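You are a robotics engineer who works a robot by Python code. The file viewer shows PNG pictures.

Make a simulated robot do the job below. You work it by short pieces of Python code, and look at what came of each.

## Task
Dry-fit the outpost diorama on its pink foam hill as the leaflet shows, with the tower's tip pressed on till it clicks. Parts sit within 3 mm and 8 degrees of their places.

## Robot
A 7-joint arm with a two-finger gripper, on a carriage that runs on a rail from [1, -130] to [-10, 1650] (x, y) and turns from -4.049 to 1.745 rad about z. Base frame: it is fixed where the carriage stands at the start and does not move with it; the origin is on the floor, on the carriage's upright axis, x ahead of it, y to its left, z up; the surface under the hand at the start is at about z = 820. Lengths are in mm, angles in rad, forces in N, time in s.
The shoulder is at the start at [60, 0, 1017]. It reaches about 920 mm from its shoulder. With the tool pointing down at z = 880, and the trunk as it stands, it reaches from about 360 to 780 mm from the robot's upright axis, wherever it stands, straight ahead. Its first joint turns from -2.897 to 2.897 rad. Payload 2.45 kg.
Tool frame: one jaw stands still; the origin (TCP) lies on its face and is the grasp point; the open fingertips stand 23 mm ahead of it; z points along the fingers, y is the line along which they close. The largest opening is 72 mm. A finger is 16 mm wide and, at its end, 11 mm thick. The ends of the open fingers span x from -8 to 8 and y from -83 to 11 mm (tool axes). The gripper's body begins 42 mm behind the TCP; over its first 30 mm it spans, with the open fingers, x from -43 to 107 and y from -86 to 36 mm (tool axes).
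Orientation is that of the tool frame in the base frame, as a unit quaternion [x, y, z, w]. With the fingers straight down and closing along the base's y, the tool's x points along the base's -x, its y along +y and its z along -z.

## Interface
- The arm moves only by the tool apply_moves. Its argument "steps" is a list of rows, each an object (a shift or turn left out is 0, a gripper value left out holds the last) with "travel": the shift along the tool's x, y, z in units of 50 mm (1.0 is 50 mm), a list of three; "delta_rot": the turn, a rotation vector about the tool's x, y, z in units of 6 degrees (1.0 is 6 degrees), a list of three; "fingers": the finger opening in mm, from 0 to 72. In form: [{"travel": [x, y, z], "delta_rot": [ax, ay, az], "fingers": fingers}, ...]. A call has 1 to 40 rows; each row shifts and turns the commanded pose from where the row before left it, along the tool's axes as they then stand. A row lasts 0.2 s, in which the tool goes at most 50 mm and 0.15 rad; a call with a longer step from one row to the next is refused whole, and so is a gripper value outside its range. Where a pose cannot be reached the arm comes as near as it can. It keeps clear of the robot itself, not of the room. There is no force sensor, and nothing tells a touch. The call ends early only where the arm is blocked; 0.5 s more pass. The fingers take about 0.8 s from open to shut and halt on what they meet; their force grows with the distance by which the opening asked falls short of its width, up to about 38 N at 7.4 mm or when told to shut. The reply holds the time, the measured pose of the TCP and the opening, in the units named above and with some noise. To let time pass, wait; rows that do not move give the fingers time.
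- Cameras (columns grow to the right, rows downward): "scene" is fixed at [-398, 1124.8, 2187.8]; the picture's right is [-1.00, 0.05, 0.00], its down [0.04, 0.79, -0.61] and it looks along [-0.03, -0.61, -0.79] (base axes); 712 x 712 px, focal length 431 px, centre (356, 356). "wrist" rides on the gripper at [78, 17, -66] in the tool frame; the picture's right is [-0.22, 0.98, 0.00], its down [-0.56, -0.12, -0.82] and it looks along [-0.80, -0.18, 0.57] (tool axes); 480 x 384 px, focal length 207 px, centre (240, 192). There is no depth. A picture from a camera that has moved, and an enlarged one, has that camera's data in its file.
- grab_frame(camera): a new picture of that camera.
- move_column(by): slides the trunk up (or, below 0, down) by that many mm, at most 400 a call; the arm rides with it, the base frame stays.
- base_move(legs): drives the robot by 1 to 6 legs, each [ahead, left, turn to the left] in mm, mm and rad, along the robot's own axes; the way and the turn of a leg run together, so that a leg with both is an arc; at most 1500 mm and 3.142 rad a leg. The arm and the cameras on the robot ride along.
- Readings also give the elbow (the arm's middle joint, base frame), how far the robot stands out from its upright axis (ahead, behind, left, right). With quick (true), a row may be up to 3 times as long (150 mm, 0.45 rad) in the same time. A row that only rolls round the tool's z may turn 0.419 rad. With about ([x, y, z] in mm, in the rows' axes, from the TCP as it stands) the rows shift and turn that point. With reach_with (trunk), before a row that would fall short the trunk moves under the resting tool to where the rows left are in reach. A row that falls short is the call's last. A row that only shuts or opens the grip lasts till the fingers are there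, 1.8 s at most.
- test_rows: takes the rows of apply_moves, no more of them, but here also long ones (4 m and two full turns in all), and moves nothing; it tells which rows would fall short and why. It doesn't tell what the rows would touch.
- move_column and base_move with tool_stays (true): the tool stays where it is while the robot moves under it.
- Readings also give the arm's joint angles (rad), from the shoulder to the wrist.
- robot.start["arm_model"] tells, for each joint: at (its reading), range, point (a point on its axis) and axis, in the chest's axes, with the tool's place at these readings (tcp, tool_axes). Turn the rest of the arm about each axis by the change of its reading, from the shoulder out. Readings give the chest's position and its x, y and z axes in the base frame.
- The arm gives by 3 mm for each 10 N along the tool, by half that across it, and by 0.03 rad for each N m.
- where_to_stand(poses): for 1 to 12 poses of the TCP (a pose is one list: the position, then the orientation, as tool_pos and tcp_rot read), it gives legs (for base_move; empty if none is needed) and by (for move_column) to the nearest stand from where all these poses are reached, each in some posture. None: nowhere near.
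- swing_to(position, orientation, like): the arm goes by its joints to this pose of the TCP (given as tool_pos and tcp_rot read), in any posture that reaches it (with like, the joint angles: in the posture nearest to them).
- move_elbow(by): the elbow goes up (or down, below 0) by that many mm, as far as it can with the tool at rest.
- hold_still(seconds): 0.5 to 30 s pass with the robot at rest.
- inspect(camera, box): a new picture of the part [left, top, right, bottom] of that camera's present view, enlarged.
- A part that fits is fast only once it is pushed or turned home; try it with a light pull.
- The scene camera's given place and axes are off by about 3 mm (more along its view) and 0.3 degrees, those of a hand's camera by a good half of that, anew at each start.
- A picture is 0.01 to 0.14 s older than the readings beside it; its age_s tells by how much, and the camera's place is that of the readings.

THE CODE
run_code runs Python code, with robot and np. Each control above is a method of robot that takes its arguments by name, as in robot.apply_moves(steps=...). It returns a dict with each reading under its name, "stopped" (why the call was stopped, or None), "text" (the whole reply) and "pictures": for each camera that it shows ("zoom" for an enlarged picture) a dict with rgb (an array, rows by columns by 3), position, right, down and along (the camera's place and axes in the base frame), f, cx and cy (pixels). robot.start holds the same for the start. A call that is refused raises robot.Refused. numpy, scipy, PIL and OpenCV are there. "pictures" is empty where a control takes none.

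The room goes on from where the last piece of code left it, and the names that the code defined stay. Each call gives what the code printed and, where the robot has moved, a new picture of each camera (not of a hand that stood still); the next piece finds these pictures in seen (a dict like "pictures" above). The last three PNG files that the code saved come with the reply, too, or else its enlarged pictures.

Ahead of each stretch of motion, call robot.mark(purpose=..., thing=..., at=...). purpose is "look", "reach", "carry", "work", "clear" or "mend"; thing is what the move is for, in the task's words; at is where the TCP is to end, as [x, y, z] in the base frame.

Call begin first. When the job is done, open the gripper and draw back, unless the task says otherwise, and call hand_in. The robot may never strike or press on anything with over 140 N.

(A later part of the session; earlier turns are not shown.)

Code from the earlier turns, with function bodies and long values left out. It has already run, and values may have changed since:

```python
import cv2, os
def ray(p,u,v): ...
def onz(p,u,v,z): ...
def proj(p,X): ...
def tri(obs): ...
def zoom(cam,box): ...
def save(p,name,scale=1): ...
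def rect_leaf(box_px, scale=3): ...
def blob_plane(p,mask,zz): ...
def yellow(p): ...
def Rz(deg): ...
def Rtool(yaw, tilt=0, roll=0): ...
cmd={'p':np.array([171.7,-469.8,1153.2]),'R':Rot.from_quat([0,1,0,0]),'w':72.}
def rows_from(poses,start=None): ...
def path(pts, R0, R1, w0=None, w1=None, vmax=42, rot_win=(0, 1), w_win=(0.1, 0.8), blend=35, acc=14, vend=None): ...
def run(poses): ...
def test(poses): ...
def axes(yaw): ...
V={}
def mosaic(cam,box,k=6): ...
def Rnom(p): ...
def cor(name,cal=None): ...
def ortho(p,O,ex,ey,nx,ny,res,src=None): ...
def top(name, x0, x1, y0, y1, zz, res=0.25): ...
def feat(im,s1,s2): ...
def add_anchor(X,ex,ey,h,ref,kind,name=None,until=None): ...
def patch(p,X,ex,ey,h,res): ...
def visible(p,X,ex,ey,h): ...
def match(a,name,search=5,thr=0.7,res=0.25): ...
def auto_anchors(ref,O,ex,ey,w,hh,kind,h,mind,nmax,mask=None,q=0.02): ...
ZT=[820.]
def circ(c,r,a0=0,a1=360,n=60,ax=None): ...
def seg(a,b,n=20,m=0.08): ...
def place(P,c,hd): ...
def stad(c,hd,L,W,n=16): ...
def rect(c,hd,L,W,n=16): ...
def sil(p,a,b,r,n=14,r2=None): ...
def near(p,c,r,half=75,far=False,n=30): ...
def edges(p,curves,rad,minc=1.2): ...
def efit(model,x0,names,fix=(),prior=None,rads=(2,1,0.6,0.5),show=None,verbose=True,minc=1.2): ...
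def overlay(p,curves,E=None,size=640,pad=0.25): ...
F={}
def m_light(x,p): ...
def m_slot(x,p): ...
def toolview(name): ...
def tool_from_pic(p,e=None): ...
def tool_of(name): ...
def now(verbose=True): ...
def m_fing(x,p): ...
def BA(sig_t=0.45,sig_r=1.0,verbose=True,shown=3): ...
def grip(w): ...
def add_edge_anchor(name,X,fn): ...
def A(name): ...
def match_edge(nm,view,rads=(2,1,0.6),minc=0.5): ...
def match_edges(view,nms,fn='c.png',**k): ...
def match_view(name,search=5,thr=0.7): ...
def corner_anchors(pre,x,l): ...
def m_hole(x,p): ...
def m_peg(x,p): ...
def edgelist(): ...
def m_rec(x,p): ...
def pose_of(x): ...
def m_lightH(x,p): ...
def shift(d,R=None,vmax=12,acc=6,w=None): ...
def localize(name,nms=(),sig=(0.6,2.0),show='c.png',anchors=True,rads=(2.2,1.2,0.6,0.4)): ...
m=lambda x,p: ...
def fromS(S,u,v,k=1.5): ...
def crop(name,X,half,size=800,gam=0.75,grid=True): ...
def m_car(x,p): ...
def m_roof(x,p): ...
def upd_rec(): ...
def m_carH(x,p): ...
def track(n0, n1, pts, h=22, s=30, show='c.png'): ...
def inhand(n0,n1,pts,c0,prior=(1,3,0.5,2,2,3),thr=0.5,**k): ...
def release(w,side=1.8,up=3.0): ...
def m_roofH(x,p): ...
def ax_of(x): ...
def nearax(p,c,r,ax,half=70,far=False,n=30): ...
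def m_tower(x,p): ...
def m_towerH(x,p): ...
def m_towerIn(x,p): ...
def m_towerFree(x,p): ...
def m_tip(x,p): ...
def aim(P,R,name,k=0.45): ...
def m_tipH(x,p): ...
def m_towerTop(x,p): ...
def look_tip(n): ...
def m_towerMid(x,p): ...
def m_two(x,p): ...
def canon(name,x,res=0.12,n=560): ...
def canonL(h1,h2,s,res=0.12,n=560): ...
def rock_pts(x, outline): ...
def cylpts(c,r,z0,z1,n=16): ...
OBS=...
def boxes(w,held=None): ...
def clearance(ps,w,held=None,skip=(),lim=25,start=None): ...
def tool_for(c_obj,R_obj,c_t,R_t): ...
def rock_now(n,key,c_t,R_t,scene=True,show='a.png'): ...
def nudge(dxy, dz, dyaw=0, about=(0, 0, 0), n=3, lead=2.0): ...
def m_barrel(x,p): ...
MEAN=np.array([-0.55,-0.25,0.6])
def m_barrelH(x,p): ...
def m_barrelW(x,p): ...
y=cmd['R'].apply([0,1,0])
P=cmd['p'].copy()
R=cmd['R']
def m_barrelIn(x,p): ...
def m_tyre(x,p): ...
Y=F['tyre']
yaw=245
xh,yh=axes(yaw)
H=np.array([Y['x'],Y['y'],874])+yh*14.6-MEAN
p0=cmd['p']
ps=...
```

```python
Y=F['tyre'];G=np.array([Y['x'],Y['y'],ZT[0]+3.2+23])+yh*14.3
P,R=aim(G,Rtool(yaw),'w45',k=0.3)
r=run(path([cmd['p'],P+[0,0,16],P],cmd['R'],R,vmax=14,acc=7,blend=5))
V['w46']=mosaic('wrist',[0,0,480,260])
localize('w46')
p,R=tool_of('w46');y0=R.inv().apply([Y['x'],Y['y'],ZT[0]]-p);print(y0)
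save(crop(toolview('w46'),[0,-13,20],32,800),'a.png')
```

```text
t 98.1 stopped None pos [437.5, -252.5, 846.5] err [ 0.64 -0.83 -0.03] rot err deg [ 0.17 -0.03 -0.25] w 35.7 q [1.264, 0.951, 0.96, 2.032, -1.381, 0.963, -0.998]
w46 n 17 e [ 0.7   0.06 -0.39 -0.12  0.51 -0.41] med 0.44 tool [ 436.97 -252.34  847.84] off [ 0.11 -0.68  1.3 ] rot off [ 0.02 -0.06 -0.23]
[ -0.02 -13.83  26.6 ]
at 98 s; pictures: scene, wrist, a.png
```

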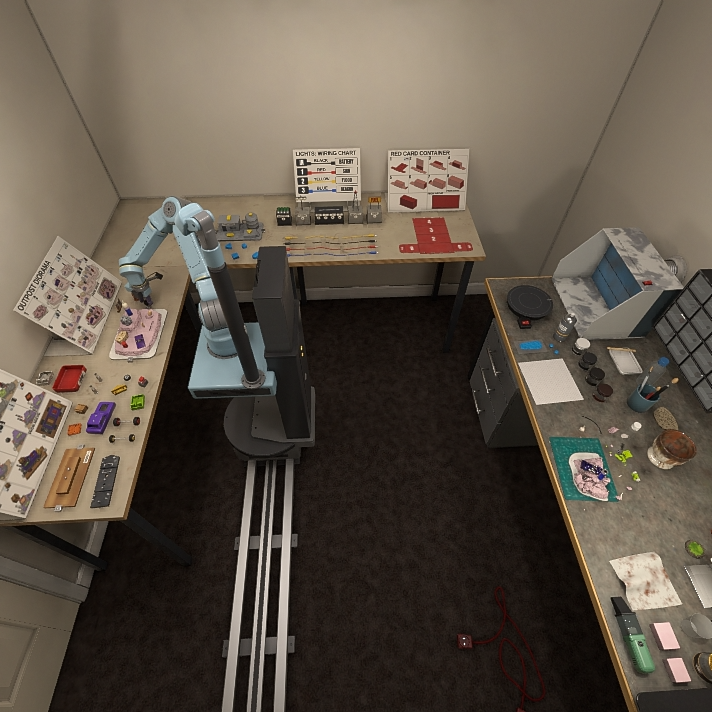

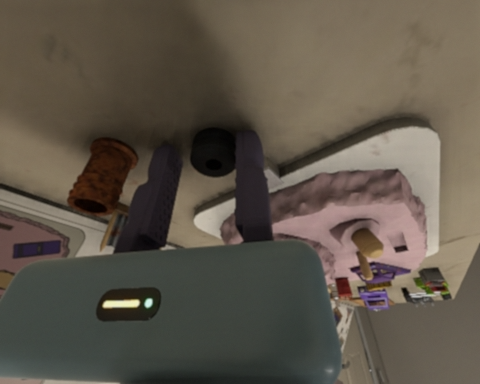

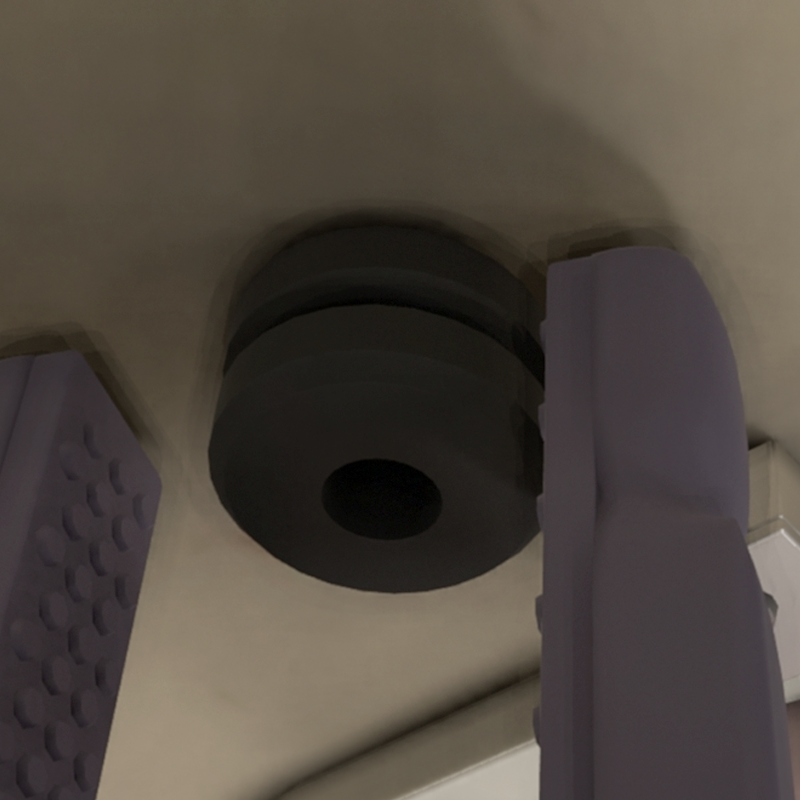

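```python
grip(22.5)
def m_pegfull(x,p):
    c=np.array([x['x'],x['y'],x['z']]);return m_peg(x,p)+[near(p,c+[0,0,x['ht']],x['rt'],60,far=True,n=12)]
X=A('tpeg')['X'];TP=efit(m_pegfull,dict(x=X[0],y=X[1],z=850.1,r=3.7,h=19,ht=23,rt=2.4),['w0','w15','w22','w29','w32'],fix=['z','h'],prior={'rt':0.3},rads=(1,0.6,0.4),show='a.png',minc=0.5)
yaw=180;xh,yh=axes(yaw)
H=np.array([TP['x'],TP['y'],850.1+TP['ht']+5.5+26.6])+yh*12.6-MEAN
p0=cmd['p']
ps=path([p0,[p0[0],p0[1],925],[395,-185,945],[H[0],H[1],942],H],cmd['R'],Rtool(yaw),blend=[45,40,24],rot_win=(0.12,0.8),vmax=32)
clearance(ps+[(H-[0,0,28],Rtool(yaw))],26,([-13,-26,9],[13,0.5,26.6]),skip=['tyre','hill']);test(ps);print(len(ps))
```

```text
grip 24.9 None t 99.2
x=415.33(0.02) y=-96.73(0.04) r=3.71(0.02) ht=22.17(0.27) rt=3.62(0.17) | n 275 med 0.36
{('pipe', 'mov'): 24.3, ('pegs', 'fix'): 9.2, ('pegs', 'mov'): 9.6, ('pegs', 'held'): 0.0, ('car', 'fix'): 15.0, ('upper', 'fix'): 15.9, ('upper', 'mov'): 6.2, ('upper', 'held'): 3.1, ('grey', 'body'): 24.2, ('grey', 'motor'): 18.8, ('grey', 'held'): 22.4, ('clamp', 'fix'): 7.3, ('clamp', 'held'): 7.6}
every row is in reach
14
at 99 s; pictures: scene, wrist
```

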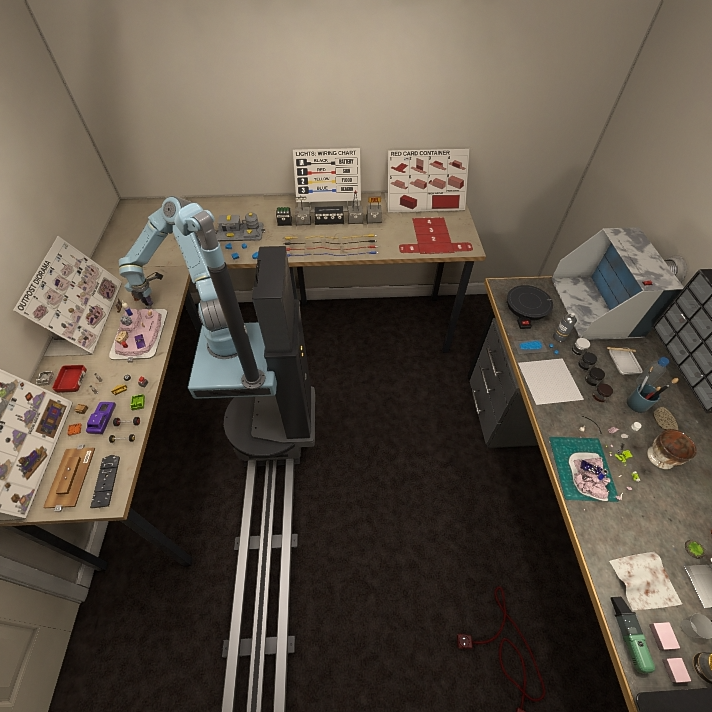

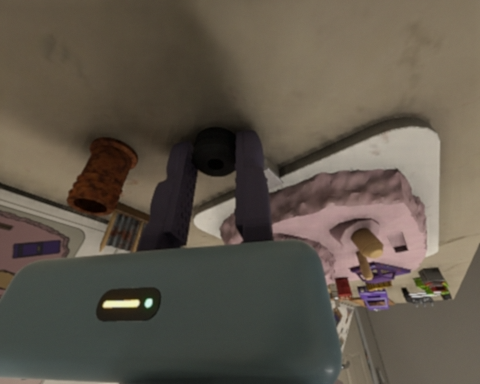

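```python
H=H+[0,0,1.5]
robot.mark(purpose='carry',thing="black tyre (leaflet step 9)",at=[H[0],H[1],876.5])
r=run(path([p0,[p0[0],p0[1],925],[395,-185,945],[H[0],H[1],942],H],cmd['R'],Rtool(yaw),blend=[45,40,24],rot_win=(0.12,0.8),vmax=32))
V['w47']=mosaic('wrist',[0,0,480,384]);V['s47']=mosaic('scene',[95,265,200,375])
save(V['w47'],'b.png',0.6)
EG3=['slot0','slot1','slot2','slot3','rec2']
localize('w47',EG3,show='c.png')
def m_tyreH(x,p):
    x=dict(Y,**x);c=np.array([x['x'],x['y'],x['z']]);up=ax_of(x)
    if p['cam']=='wrist': return [circ(c+up*x['h'],x['ri'],0,350,30,up),nearax(p,c+up*(x['h']-1.4),x['r']-0.3,up,45,far=True),nearax(p,c+up*1.4,x['r']-0.1,up,55)]
    return [nearax(p,c+up*1.4,x['r']-0.1,up,70)]
p,R=tool_of('w47');c=p+R.apply([0,-12.6,26.6]);print(c)
x=efit(m_tyreH,dict(x=c[0],y=c[1],z=c[2]),['w47','s47'],fix=['z'],rads=(0.9,0.6,0.35),minc=0.4,show='a.png')
ty_t=R.inv().apply(pose_of(x)[0]-p);print(ty_t)
tv=toolview('w46');x0=efit(m_tyreH,dict(x=Y['x'],y=Y['y'],z=ZT[0]),['w46'],fix=['z'],rads=(0.6,0.35),minc=0.4)
```

```text
t 102.5 stopped None pos [416.3, -81.1, 906.8] err [0.42 2.78 1.53] rot err deg [-0.11 -0.23  0.23] w 24.9 q [0.967, 0.627, 0.948, 2.313, -1.11, 0.747, 0.487]
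w47 n 46 e [ 0.13 -1.23 -0.94 -0.27 -1.24  0.01] med 0.44 tool [415.71 -82.21 906.46] off [-0.18  1.67  1.19] rot off [ 0.05 -0.08  0.27]
[415.81 -94.79 879.85]
x=415.98(0.05) y=-94.75(0.06) | n 121 med 0.47
[ -0.18 -12.57  26.6 ]
x=449.55(0.06) y=-257.92(0.06) | n 92 med 0.48
at 102 s; pictures: scene, wrist, b.png, c.png, a.png
```

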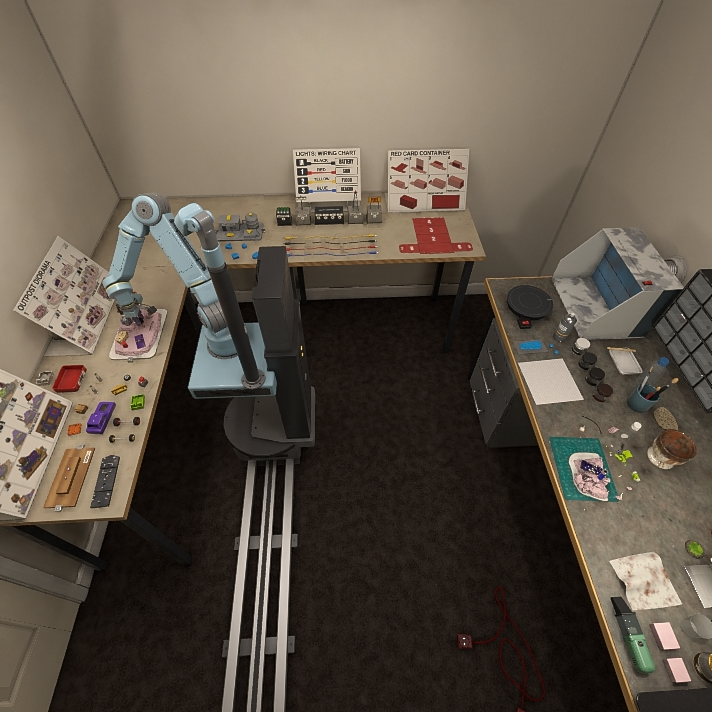

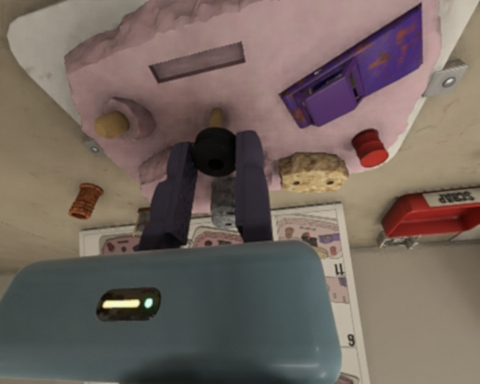

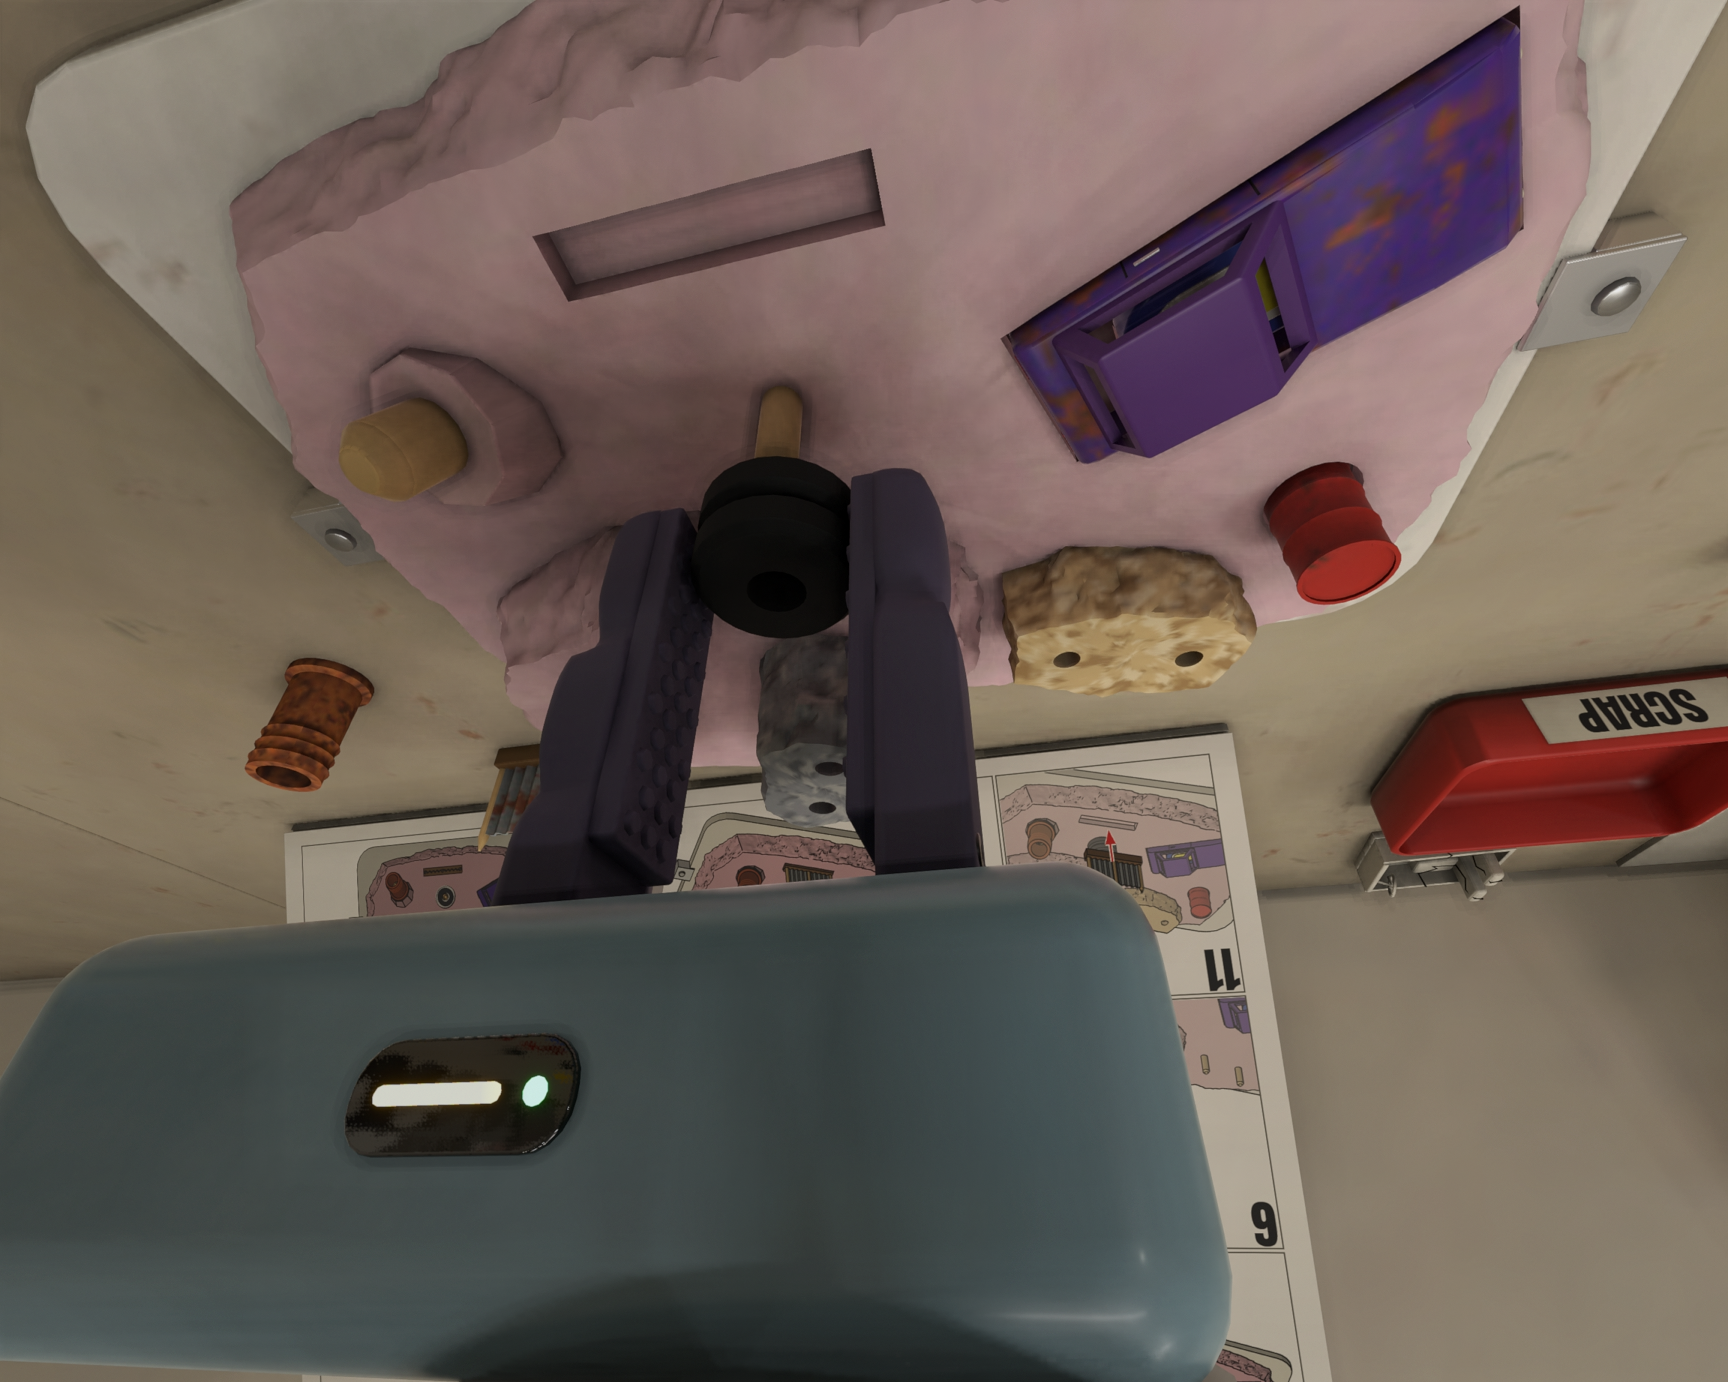

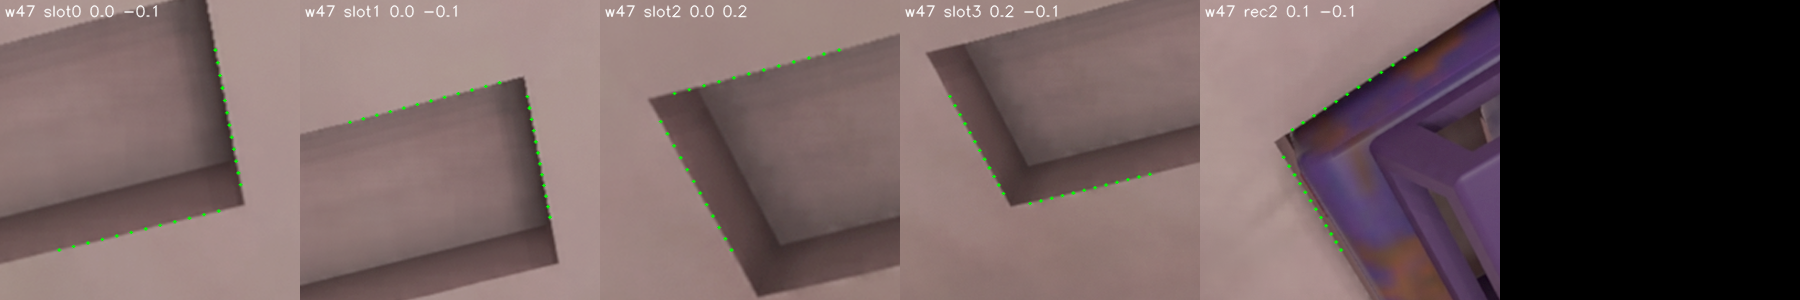

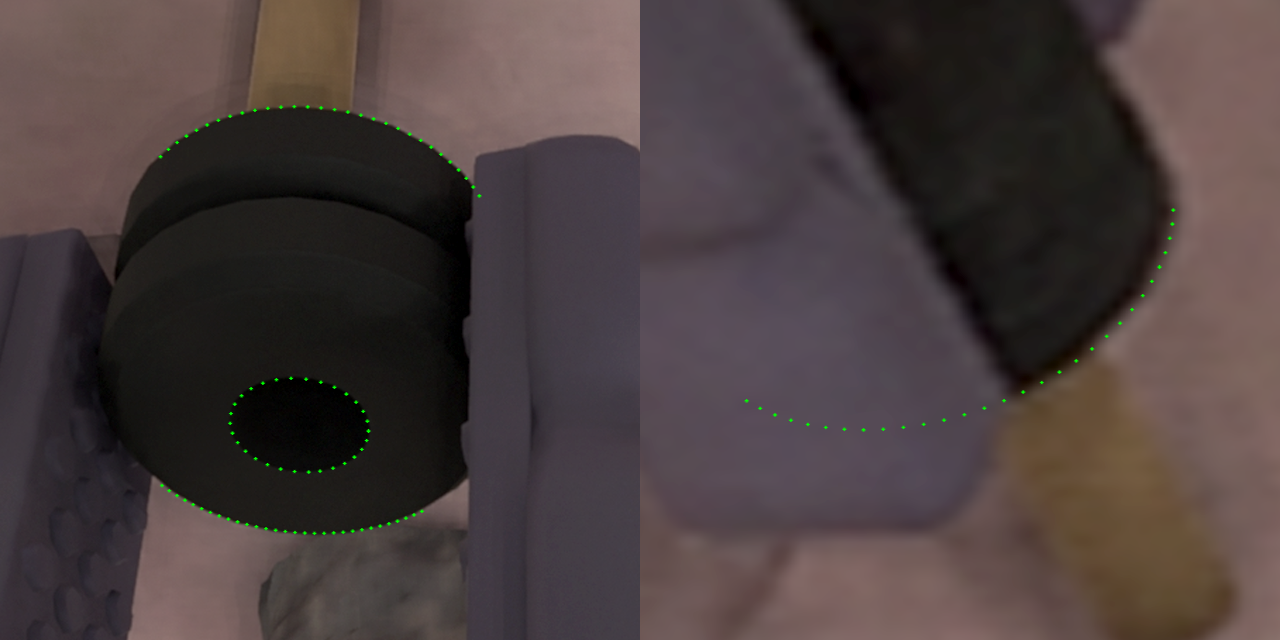

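```python
import inspect as _i
print(cmd['p'], cmd['w']); print(np.round(cmd['R'].as_matrix(),3))
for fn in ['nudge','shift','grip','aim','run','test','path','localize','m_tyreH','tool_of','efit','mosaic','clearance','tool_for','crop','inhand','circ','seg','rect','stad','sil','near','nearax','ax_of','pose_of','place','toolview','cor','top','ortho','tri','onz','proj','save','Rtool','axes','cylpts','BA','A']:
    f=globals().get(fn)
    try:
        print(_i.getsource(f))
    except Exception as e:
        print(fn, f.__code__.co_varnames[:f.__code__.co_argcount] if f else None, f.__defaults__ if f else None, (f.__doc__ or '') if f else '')
print(list(V.keys()))
print(F.keys())
```

```text
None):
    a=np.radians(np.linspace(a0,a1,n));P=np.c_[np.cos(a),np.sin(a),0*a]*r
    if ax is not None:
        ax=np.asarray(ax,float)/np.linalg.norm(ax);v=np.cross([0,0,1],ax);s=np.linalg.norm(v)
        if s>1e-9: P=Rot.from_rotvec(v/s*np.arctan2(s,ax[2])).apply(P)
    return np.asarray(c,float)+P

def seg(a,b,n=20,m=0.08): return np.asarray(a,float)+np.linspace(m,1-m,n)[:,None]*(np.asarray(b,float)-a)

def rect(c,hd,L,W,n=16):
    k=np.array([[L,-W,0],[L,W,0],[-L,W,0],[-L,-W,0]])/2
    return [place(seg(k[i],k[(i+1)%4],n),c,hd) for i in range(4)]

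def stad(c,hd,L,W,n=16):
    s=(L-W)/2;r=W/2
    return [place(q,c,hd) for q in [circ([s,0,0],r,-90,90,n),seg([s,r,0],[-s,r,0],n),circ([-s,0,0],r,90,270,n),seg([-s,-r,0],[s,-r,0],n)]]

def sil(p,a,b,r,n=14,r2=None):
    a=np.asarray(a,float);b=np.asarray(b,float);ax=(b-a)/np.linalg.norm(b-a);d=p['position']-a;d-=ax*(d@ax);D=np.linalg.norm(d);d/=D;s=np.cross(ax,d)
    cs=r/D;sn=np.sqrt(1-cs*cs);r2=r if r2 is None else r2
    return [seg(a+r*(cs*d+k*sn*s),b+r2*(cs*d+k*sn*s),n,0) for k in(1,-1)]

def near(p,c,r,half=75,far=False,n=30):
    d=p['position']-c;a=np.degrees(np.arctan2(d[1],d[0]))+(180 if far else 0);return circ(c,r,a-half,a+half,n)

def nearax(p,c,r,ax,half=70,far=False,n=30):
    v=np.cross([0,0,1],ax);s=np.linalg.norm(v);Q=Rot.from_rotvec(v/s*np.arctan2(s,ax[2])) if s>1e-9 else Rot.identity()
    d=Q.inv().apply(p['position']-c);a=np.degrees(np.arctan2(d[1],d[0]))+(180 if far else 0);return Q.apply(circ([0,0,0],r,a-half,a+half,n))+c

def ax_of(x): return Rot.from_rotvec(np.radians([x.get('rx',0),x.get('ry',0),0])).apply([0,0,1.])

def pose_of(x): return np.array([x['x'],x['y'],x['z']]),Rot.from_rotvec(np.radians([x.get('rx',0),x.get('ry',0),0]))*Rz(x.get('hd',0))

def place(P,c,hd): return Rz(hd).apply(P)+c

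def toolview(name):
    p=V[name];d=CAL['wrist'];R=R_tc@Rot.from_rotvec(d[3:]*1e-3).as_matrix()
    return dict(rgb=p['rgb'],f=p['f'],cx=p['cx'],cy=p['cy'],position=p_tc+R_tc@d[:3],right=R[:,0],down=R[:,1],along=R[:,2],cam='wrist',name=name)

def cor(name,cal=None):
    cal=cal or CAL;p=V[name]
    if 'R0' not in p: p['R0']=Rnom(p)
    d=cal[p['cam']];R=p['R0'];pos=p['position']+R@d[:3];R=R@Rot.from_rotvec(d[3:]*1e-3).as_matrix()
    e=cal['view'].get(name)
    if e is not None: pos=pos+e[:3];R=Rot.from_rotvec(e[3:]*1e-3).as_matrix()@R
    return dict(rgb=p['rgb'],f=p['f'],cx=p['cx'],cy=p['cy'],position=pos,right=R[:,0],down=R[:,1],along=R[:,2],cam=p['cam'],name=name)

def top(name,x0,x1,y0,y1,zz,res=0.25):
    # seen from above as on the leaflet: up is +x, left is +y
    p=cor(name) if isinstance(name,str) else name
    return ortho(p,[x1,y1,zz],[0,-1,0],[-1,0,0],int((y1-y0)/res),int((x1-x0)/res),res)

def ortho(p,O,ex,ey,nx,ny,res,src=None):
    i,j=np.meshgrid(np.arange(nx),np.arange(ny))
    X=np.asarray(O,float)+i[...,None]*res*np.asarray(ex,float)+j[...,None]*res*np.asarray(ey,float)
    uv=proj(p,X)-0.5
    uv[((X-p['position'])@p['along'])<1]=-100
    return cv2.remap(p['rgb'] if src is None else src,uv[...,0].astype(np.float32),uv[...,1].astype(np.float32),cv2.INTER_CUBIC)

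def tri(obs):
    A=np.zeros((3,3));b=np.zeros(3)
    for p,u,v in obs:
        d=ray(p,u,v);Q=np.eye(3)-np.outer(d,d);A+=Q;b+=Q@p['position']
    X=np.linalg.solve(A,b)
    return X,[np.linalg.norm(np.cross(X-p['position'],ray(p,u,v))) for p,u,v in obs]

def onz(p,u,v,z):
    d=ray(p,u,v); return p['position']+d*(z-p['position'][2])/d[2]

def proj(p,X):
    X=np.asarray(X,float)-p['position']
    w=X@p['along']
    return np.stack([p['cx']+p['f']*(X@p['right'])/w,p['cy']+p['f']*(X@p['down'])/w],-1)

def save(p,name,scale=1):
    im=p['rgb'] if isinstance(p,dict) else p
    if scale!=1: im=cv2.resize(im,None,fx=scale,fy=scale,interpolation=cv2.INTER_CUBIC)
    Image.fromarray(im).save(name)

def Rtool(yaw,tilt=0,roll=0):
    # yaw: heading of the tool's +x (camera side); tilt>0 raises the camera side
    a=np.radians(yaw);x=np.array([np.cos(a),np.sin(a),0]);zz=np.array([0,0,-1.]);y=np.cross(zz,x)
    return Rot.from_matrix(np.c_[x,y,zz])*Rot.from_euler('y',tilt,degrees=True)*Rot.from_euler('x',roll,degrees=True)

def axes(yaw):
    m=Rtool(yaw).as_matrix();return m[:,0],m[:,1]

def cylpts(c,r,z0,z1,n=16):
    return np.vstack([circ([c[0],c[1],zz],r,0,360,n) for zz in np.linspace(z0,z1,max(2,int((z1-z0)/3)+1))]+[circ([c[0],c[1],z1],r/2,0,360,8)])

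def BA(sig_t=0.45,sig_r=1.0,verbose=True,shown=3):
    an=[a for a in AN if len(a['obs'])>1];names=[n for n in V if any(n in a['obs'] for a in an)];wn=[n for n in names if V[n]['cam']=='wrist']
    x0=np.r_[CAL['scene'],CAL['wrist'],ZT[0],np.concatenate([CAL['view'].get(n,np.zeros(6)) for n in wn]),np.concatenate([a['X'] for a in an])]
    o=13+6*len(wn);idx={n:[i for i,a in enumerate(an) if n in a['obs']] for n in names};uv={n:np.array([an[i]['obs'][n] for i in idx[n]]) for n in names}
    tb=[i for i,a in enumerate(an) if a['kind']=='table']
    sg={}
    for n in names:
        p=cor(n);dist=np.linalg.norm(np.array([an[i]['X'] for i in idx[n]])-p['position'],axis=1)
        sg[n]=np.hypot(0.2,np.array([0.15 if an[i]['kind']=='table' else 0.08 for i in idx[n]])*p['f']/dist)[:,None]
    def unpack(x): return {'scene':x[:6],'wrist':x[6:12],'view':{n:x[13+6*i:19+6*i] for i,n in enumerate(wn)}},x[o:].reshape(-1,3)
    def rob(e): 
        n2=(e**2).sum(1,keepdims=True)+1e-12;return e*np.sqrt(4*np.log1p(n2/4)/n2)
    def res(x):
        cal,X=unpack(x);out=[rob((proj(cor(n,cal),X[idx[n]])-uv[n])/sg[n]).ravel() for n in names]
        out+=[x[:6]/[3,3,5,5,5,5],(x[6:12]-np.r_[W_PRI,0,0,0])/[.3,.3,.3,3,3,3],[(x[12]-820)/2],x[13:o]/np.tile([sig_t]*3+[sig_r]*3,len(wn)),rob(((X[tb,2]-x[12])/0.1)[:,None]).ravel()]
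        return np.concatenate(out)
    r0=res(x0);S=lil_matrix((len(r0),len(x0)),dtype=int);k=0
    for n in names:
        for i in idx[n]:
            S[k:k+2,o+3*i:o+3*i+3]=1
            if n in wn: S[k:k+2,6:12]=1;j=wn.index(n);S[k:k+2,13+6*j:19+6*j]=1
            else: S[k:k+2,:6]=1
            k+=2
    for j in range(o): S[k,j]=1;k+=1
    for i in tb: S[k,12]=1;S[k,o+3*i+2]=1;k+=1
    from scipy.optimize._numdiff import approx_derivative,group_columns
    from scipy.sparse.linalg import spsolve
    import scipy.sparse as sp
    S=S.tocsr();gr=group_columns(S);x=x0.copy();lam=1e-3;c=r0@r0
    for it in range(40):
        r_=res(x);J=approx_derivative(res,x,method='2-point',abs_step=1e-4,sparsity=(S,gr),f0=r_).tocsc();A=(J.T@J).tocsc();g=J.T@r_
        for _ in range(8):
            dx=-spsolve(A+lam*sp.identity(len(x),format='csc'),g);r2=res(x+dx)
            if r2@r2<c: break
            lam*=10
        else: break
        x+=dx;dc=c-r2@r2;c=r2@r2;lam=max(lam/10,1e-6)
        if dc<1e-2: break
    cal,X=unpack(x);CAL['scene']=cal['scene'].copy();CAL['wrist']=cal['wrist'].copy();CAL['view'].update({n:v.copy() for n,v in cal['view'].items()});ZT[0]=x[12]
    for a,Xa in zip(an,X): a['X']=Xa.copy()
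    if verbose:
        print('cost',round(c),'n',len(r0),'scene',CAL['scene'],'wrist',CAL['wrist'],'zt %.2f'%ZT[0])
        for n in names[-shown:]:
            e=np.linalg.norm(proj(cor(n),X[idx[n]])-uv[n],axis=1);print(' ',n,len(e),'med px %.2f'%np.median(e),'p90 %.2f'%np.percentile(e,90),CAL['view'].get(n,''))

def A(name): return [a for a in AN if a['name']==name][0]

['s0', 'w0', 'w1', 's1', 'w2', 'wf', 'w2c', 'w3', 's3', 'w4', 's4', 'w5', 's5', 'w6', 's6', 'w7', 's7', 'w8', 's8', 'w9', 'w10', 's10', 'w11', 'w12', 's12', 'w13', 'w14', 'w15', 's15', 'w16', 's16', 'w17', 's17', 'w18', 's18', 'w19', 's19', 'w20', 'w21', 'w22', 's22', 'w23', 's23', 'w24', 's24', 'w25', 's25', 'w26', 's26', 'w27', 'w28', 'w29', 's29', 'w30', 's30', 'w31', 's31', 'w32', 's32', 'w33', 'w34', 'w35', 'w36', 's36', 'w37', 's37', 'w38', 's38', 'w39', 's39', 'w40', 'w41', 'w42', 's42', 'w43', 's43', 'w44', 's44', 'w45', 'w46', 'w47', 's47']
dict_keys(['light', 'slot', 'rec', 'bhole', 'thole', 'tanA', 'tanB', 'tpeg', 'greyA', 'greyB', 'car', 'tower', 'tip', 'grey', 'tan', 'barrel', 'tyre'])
at 102 s; pictures: none, as the robot has not moved
```

```python
print(cmd['p'], cmd['w']); print(np.round(cmd['R'].as_matrix(),3))
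```

```text
[415.88 -83.88 905.27] 22.5
[[-1.  0. -0.]
 [ 0.  1. -0.]
 [-0. -0. -1.]]
at 102 s; pictures: none, as the robot has not moved
```

```python
nudge((-0.2,-0.3),-4.4)
V['w48']=mosaic('wrist',[0,0,480,260]);V['s48']=mosaic('scene',[95,265,200,375])
localize('w48',EG3)
p,R=tool_of('w48');c=p+R.apply(ty_t);print('foot by tool',c,'peg',TP)
x=efit(m_tyreH,dict(x=c[0],y=c[1],z=c[2]),['w48'],fix=('z',),rads=(1.5,0.8,0.5),show='d.png',minc=0.5)
save(np.hstack([crop('w48',c,35,700)['rgb'],crop('s48',c,45,700)['rgb']]),'e.png')
```

```text
t 103.3 stopped None pos [416.2, -83.6, 901.8] err [0.52 0.58 0.93] rot err deg [-0.11 -0.23  0.23] w 24.9 q [0.96, 0.634, 0.932, 2.314, -1.124, 0.735, 0.499]
w48 n 41 e [-0.71 -1.91 -0.49  1.16 -1.87 -1.42] med 0.51 tool [415.5  -84.15 902.07] off [-0.18  0.03  1.2 ] rot off [-0.   -0.12  0.27]
foot by tool [415.79 -96.71 875.47] peg {'x': np.float64(415.33275892577103), 'y': np.float64(-96.72545999203597), 'z': 850.1, 'r': np.float64(3.713639248499067), 'h': 19, 'ht': np.float64(22.16858405564542), 'rt': np.float64(3.6232217821306336)}
x=415.77(0.05) y=-96.72(0.06) | n 92 med 0.39
at 103 s; pictures: scene, wrist, c.png, d.png, e.png
```

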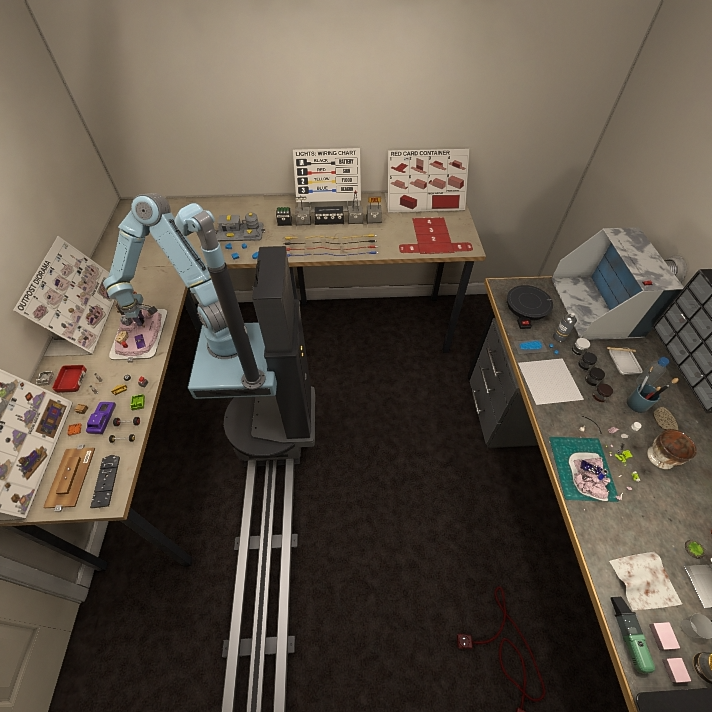

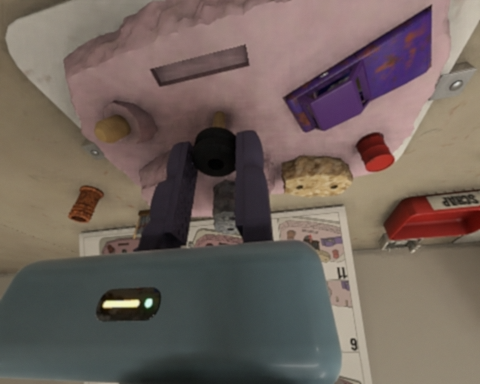

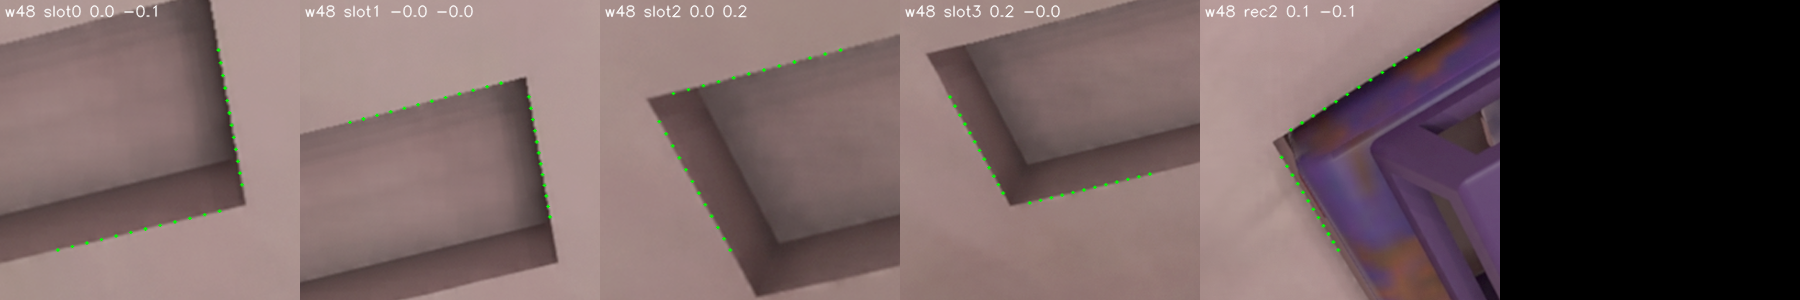

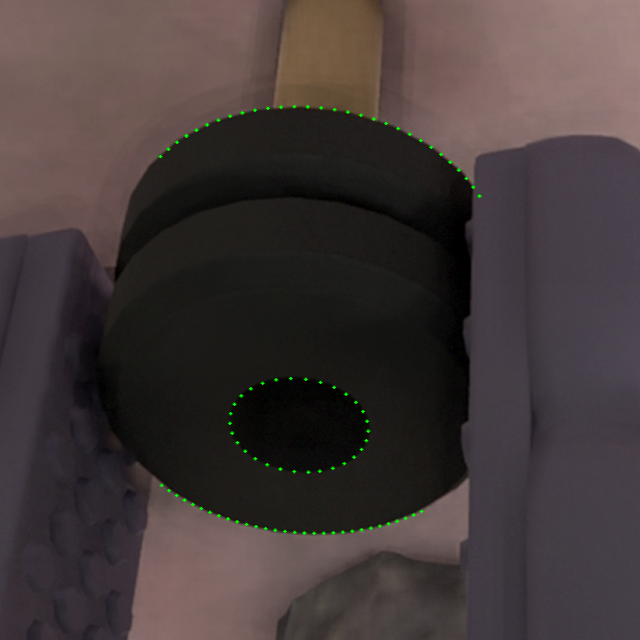

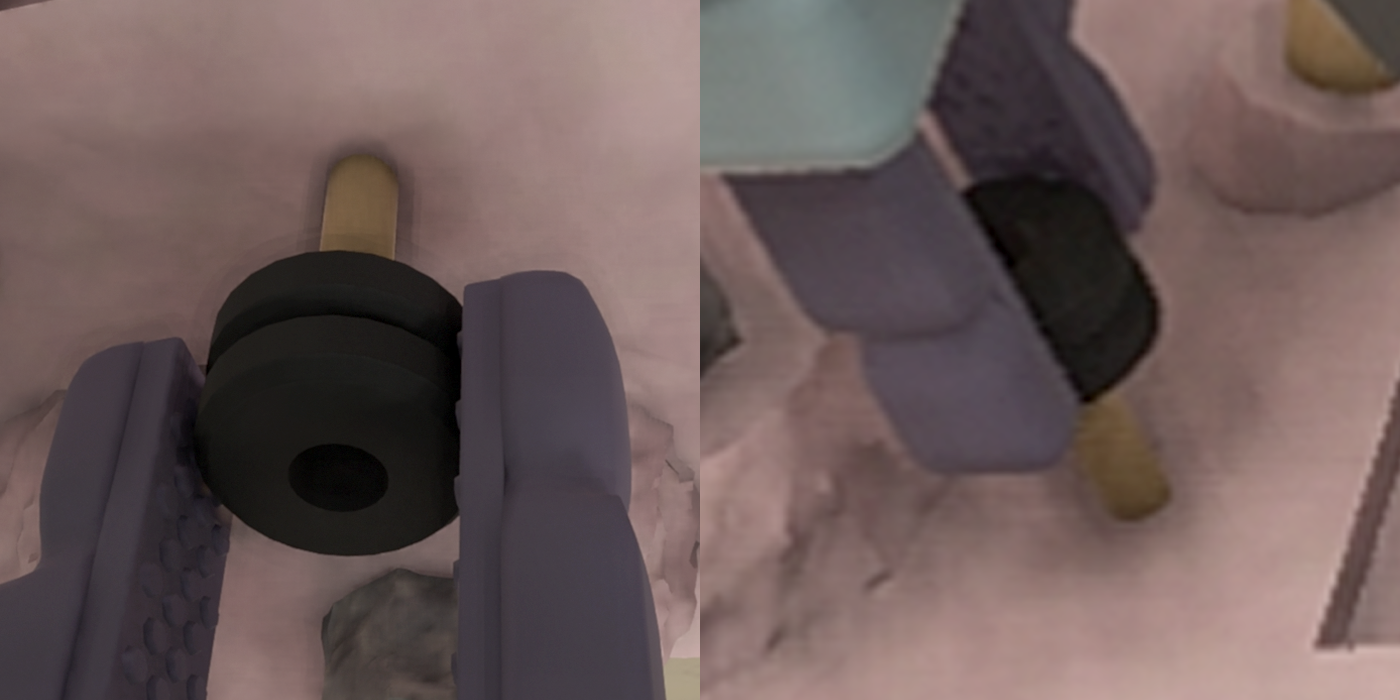

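```python
print(list(OBS.keys()))
p0=cmd['p'].copy();R0=cmd['R']
dz=[0.8,2.2,4.2,7.5,12,17,21.5,24.3,25.4]
ps=[(p0+np.r_[-0.25*min(1,(i+1)/1),0,-d],R0) for i,d in enumerate(dz)]
clearance(ps,32,skip=('tyre',))
run(ps)
V['w49']=mosaic('wrist',[0,0,480,260]);V['s49']=mosaic('scene',[95,265,200,375])
localize('w49',['slot0','slot1','slot2','slot3'])
p,R=tool_of('w49');c=p+R.apply(ty_t);print('foot by tool',c,'peg',TP)
x=efit(m_tyreH,dict(x=c[0],y=c[1],z=c[2]),['w49','s49'],rads=(1.5,0.8,0.5),show='d.png',minc=0.5)
save(np.hstack([crop('w49',c,35,700)['rgb'],crop('s49',c,45,700)['rgb']]),'e.png')
```

```text
['tower', 'leaflet', 'pipe', 'fence', 'barrel', 'tyre', 'pegs', 'car', 'upper', 'grey', 'tan', 'clamp', 'hill']
{('pegs', 'fix'): 8.9, ('pegs', 'mov'): 15.9, ('car', 'fix'): 15.3, ('upper', 'fix'): 16.2, ('upper', 'mov'): 6.6, ('grey', 'body'): 24.3, ('grey', 'motor'): 18.5, ('hill', 'fix'): 2.5, ('hill', 'mov'): 2.5}
t 105.3 stopped None pos [416.0, -84.9, 875.8] err [ 0.57 -0.72  0.33] rot err deg [-0.11 -0.34  0.23] w 24.9 q [0.897, 0.675, 0.85, 2.325, -1.199, 0.674, 0.593]
w49 n 21 e [-1.09 -1.27 -0.47 -1.15 -1.21 -0.56] med 0.35 tool [416.   -84.3  877.45] off [ 0.57 -0.12  1.98] rot off [-0.   -0.09  0.28]
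foot by tool [416.28 -96.87 850.85] peg {'x': np.float64(415.33275892577103), 'y': np.float64(-96.72545999203597), 'z': 850.1, 'r': np.float64(3.713639248499067), 'h': 19, 'ht': np.float64(22.16858405564542), 'rt': np.float64(3.6232217821306336)}
x=416.22(0.17) y=-96.88(0.11) z=850.91(0.20) | n 116 med 0.61
at 105 s; pictures: scene, wrist, c.png, d.png, e.png
```

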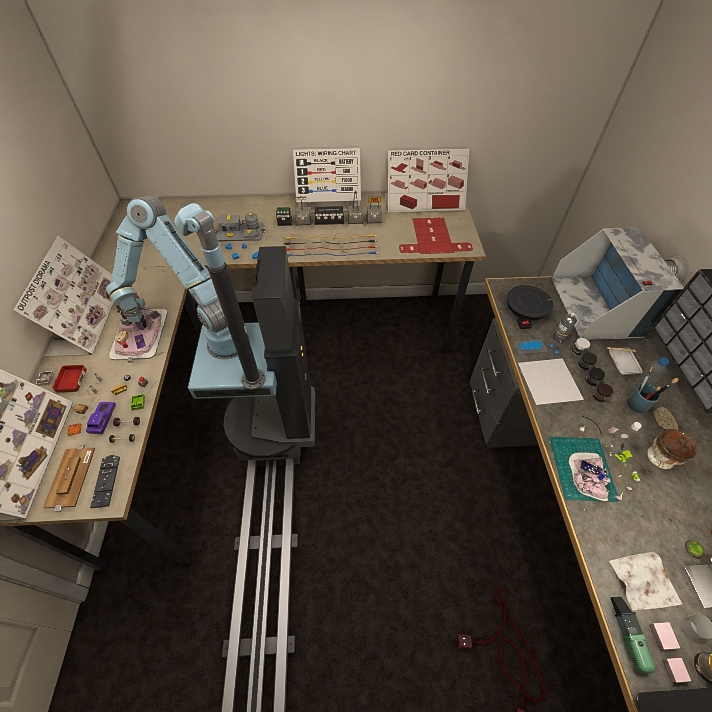

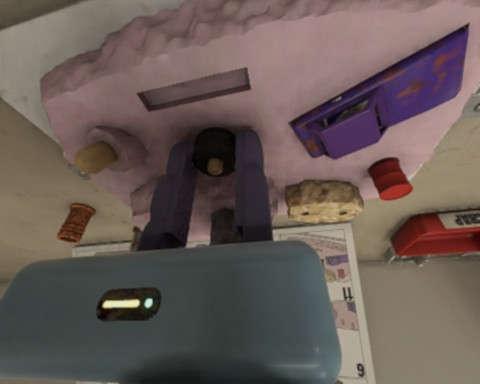

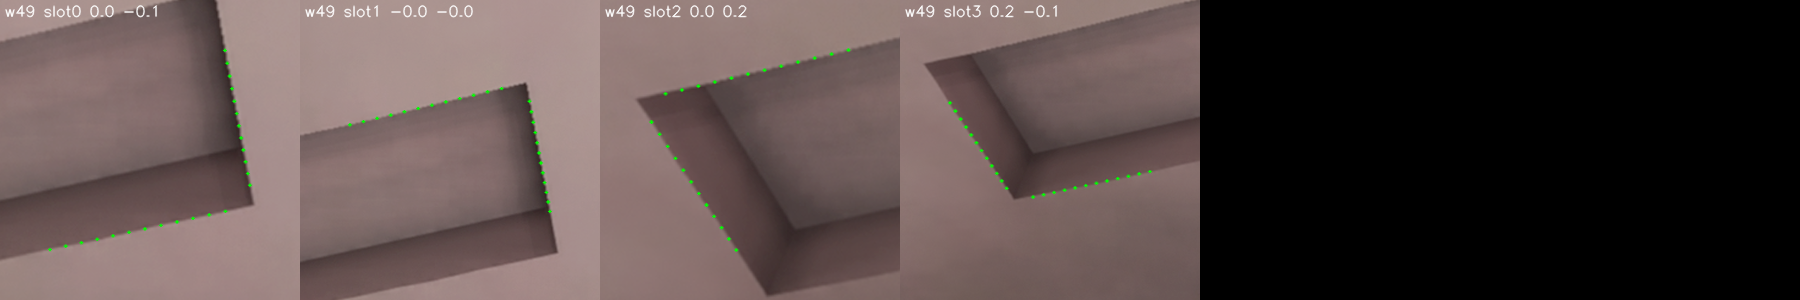

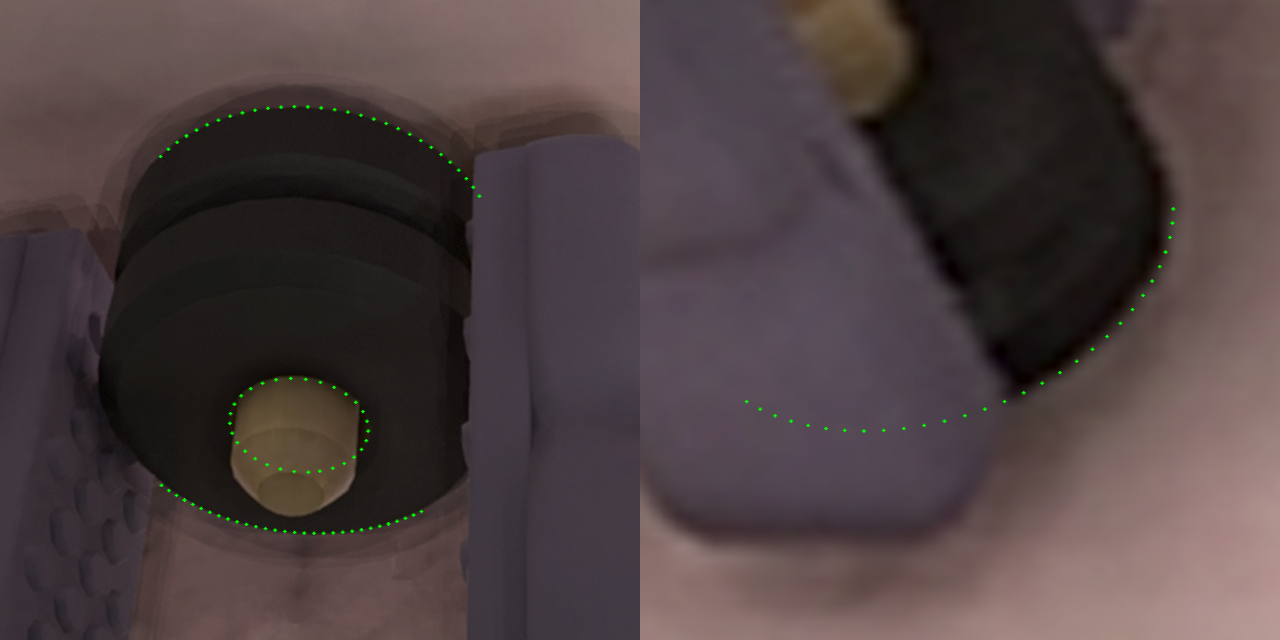

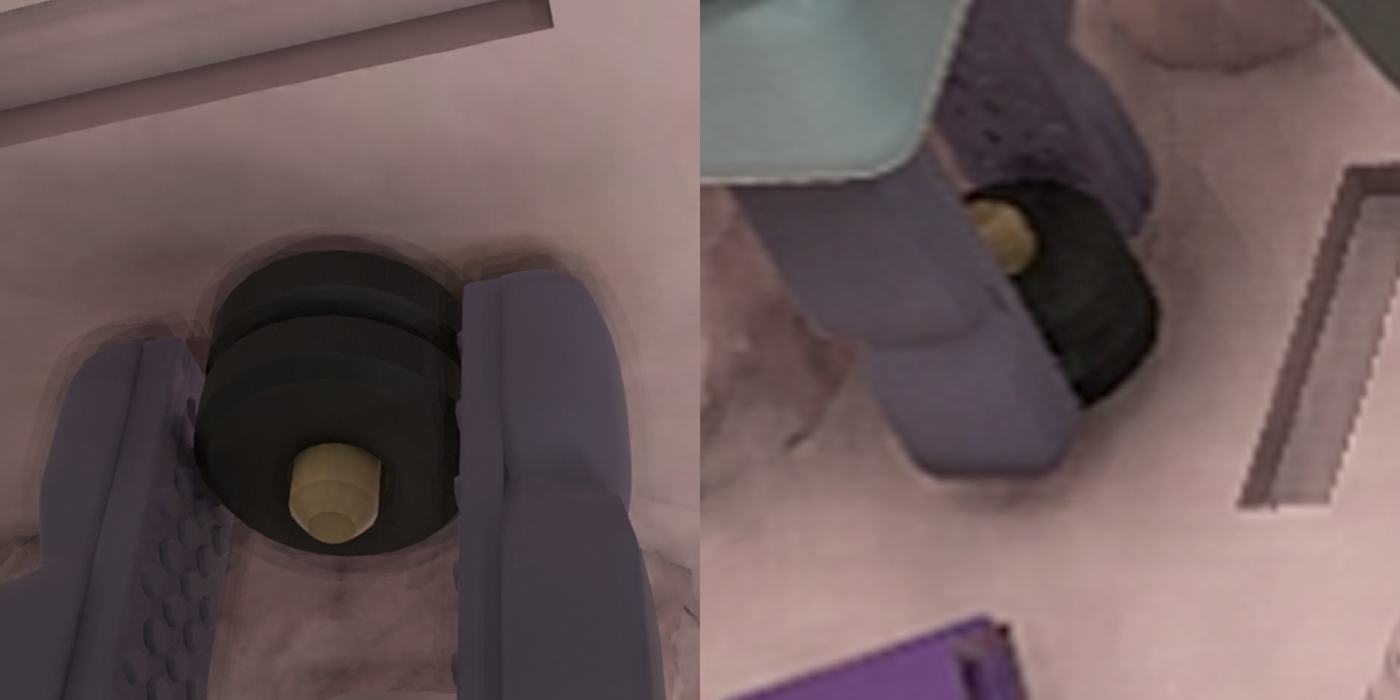

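```python
X=np.array([402,-156,862.])
ims=[]
for n in ['s0','w0','w13','w15','w19','w22','w46','w47','w48','w49','s49','w45']:
    c=crop(n,X,28,450);im=c['rgb'].copy();cv2.putText(im,n,(5,20),0,0.7,(255,255,255),2);ims.append(im)
save(np.vstack([np.hstack(ims[i:i+4]) for i in (0,4,8)]),'a.png')
X=np.array([504,-290,840.])
ims=[]
for n in ['s0','w0','w13','w14','w40','w45','w46','w47','w48','w49','s49','w41']:
    c=crop(n,X,30,450);im=c['rgb'].copy();cv2.putText(im,n,(5,20),0,0.7,(255,255,255),2);ims.append(im)
save(np.vstack([np.hstack(ims[i:i+4]) for i in (0,4,8)]),'b.png')
print({n:V[n]['rgb'].shape for n in ['s0','w0','w1','s1','s49']})
```

```text
{'s0': (810, 840, 3), 'w0': (1320, 1500, 3), 'w1': (2304, 2880, 3), 's1': (660, 600, 3), 's49': (660, 630, 3)}
at 105 s; pictures: a.png, b.png
```

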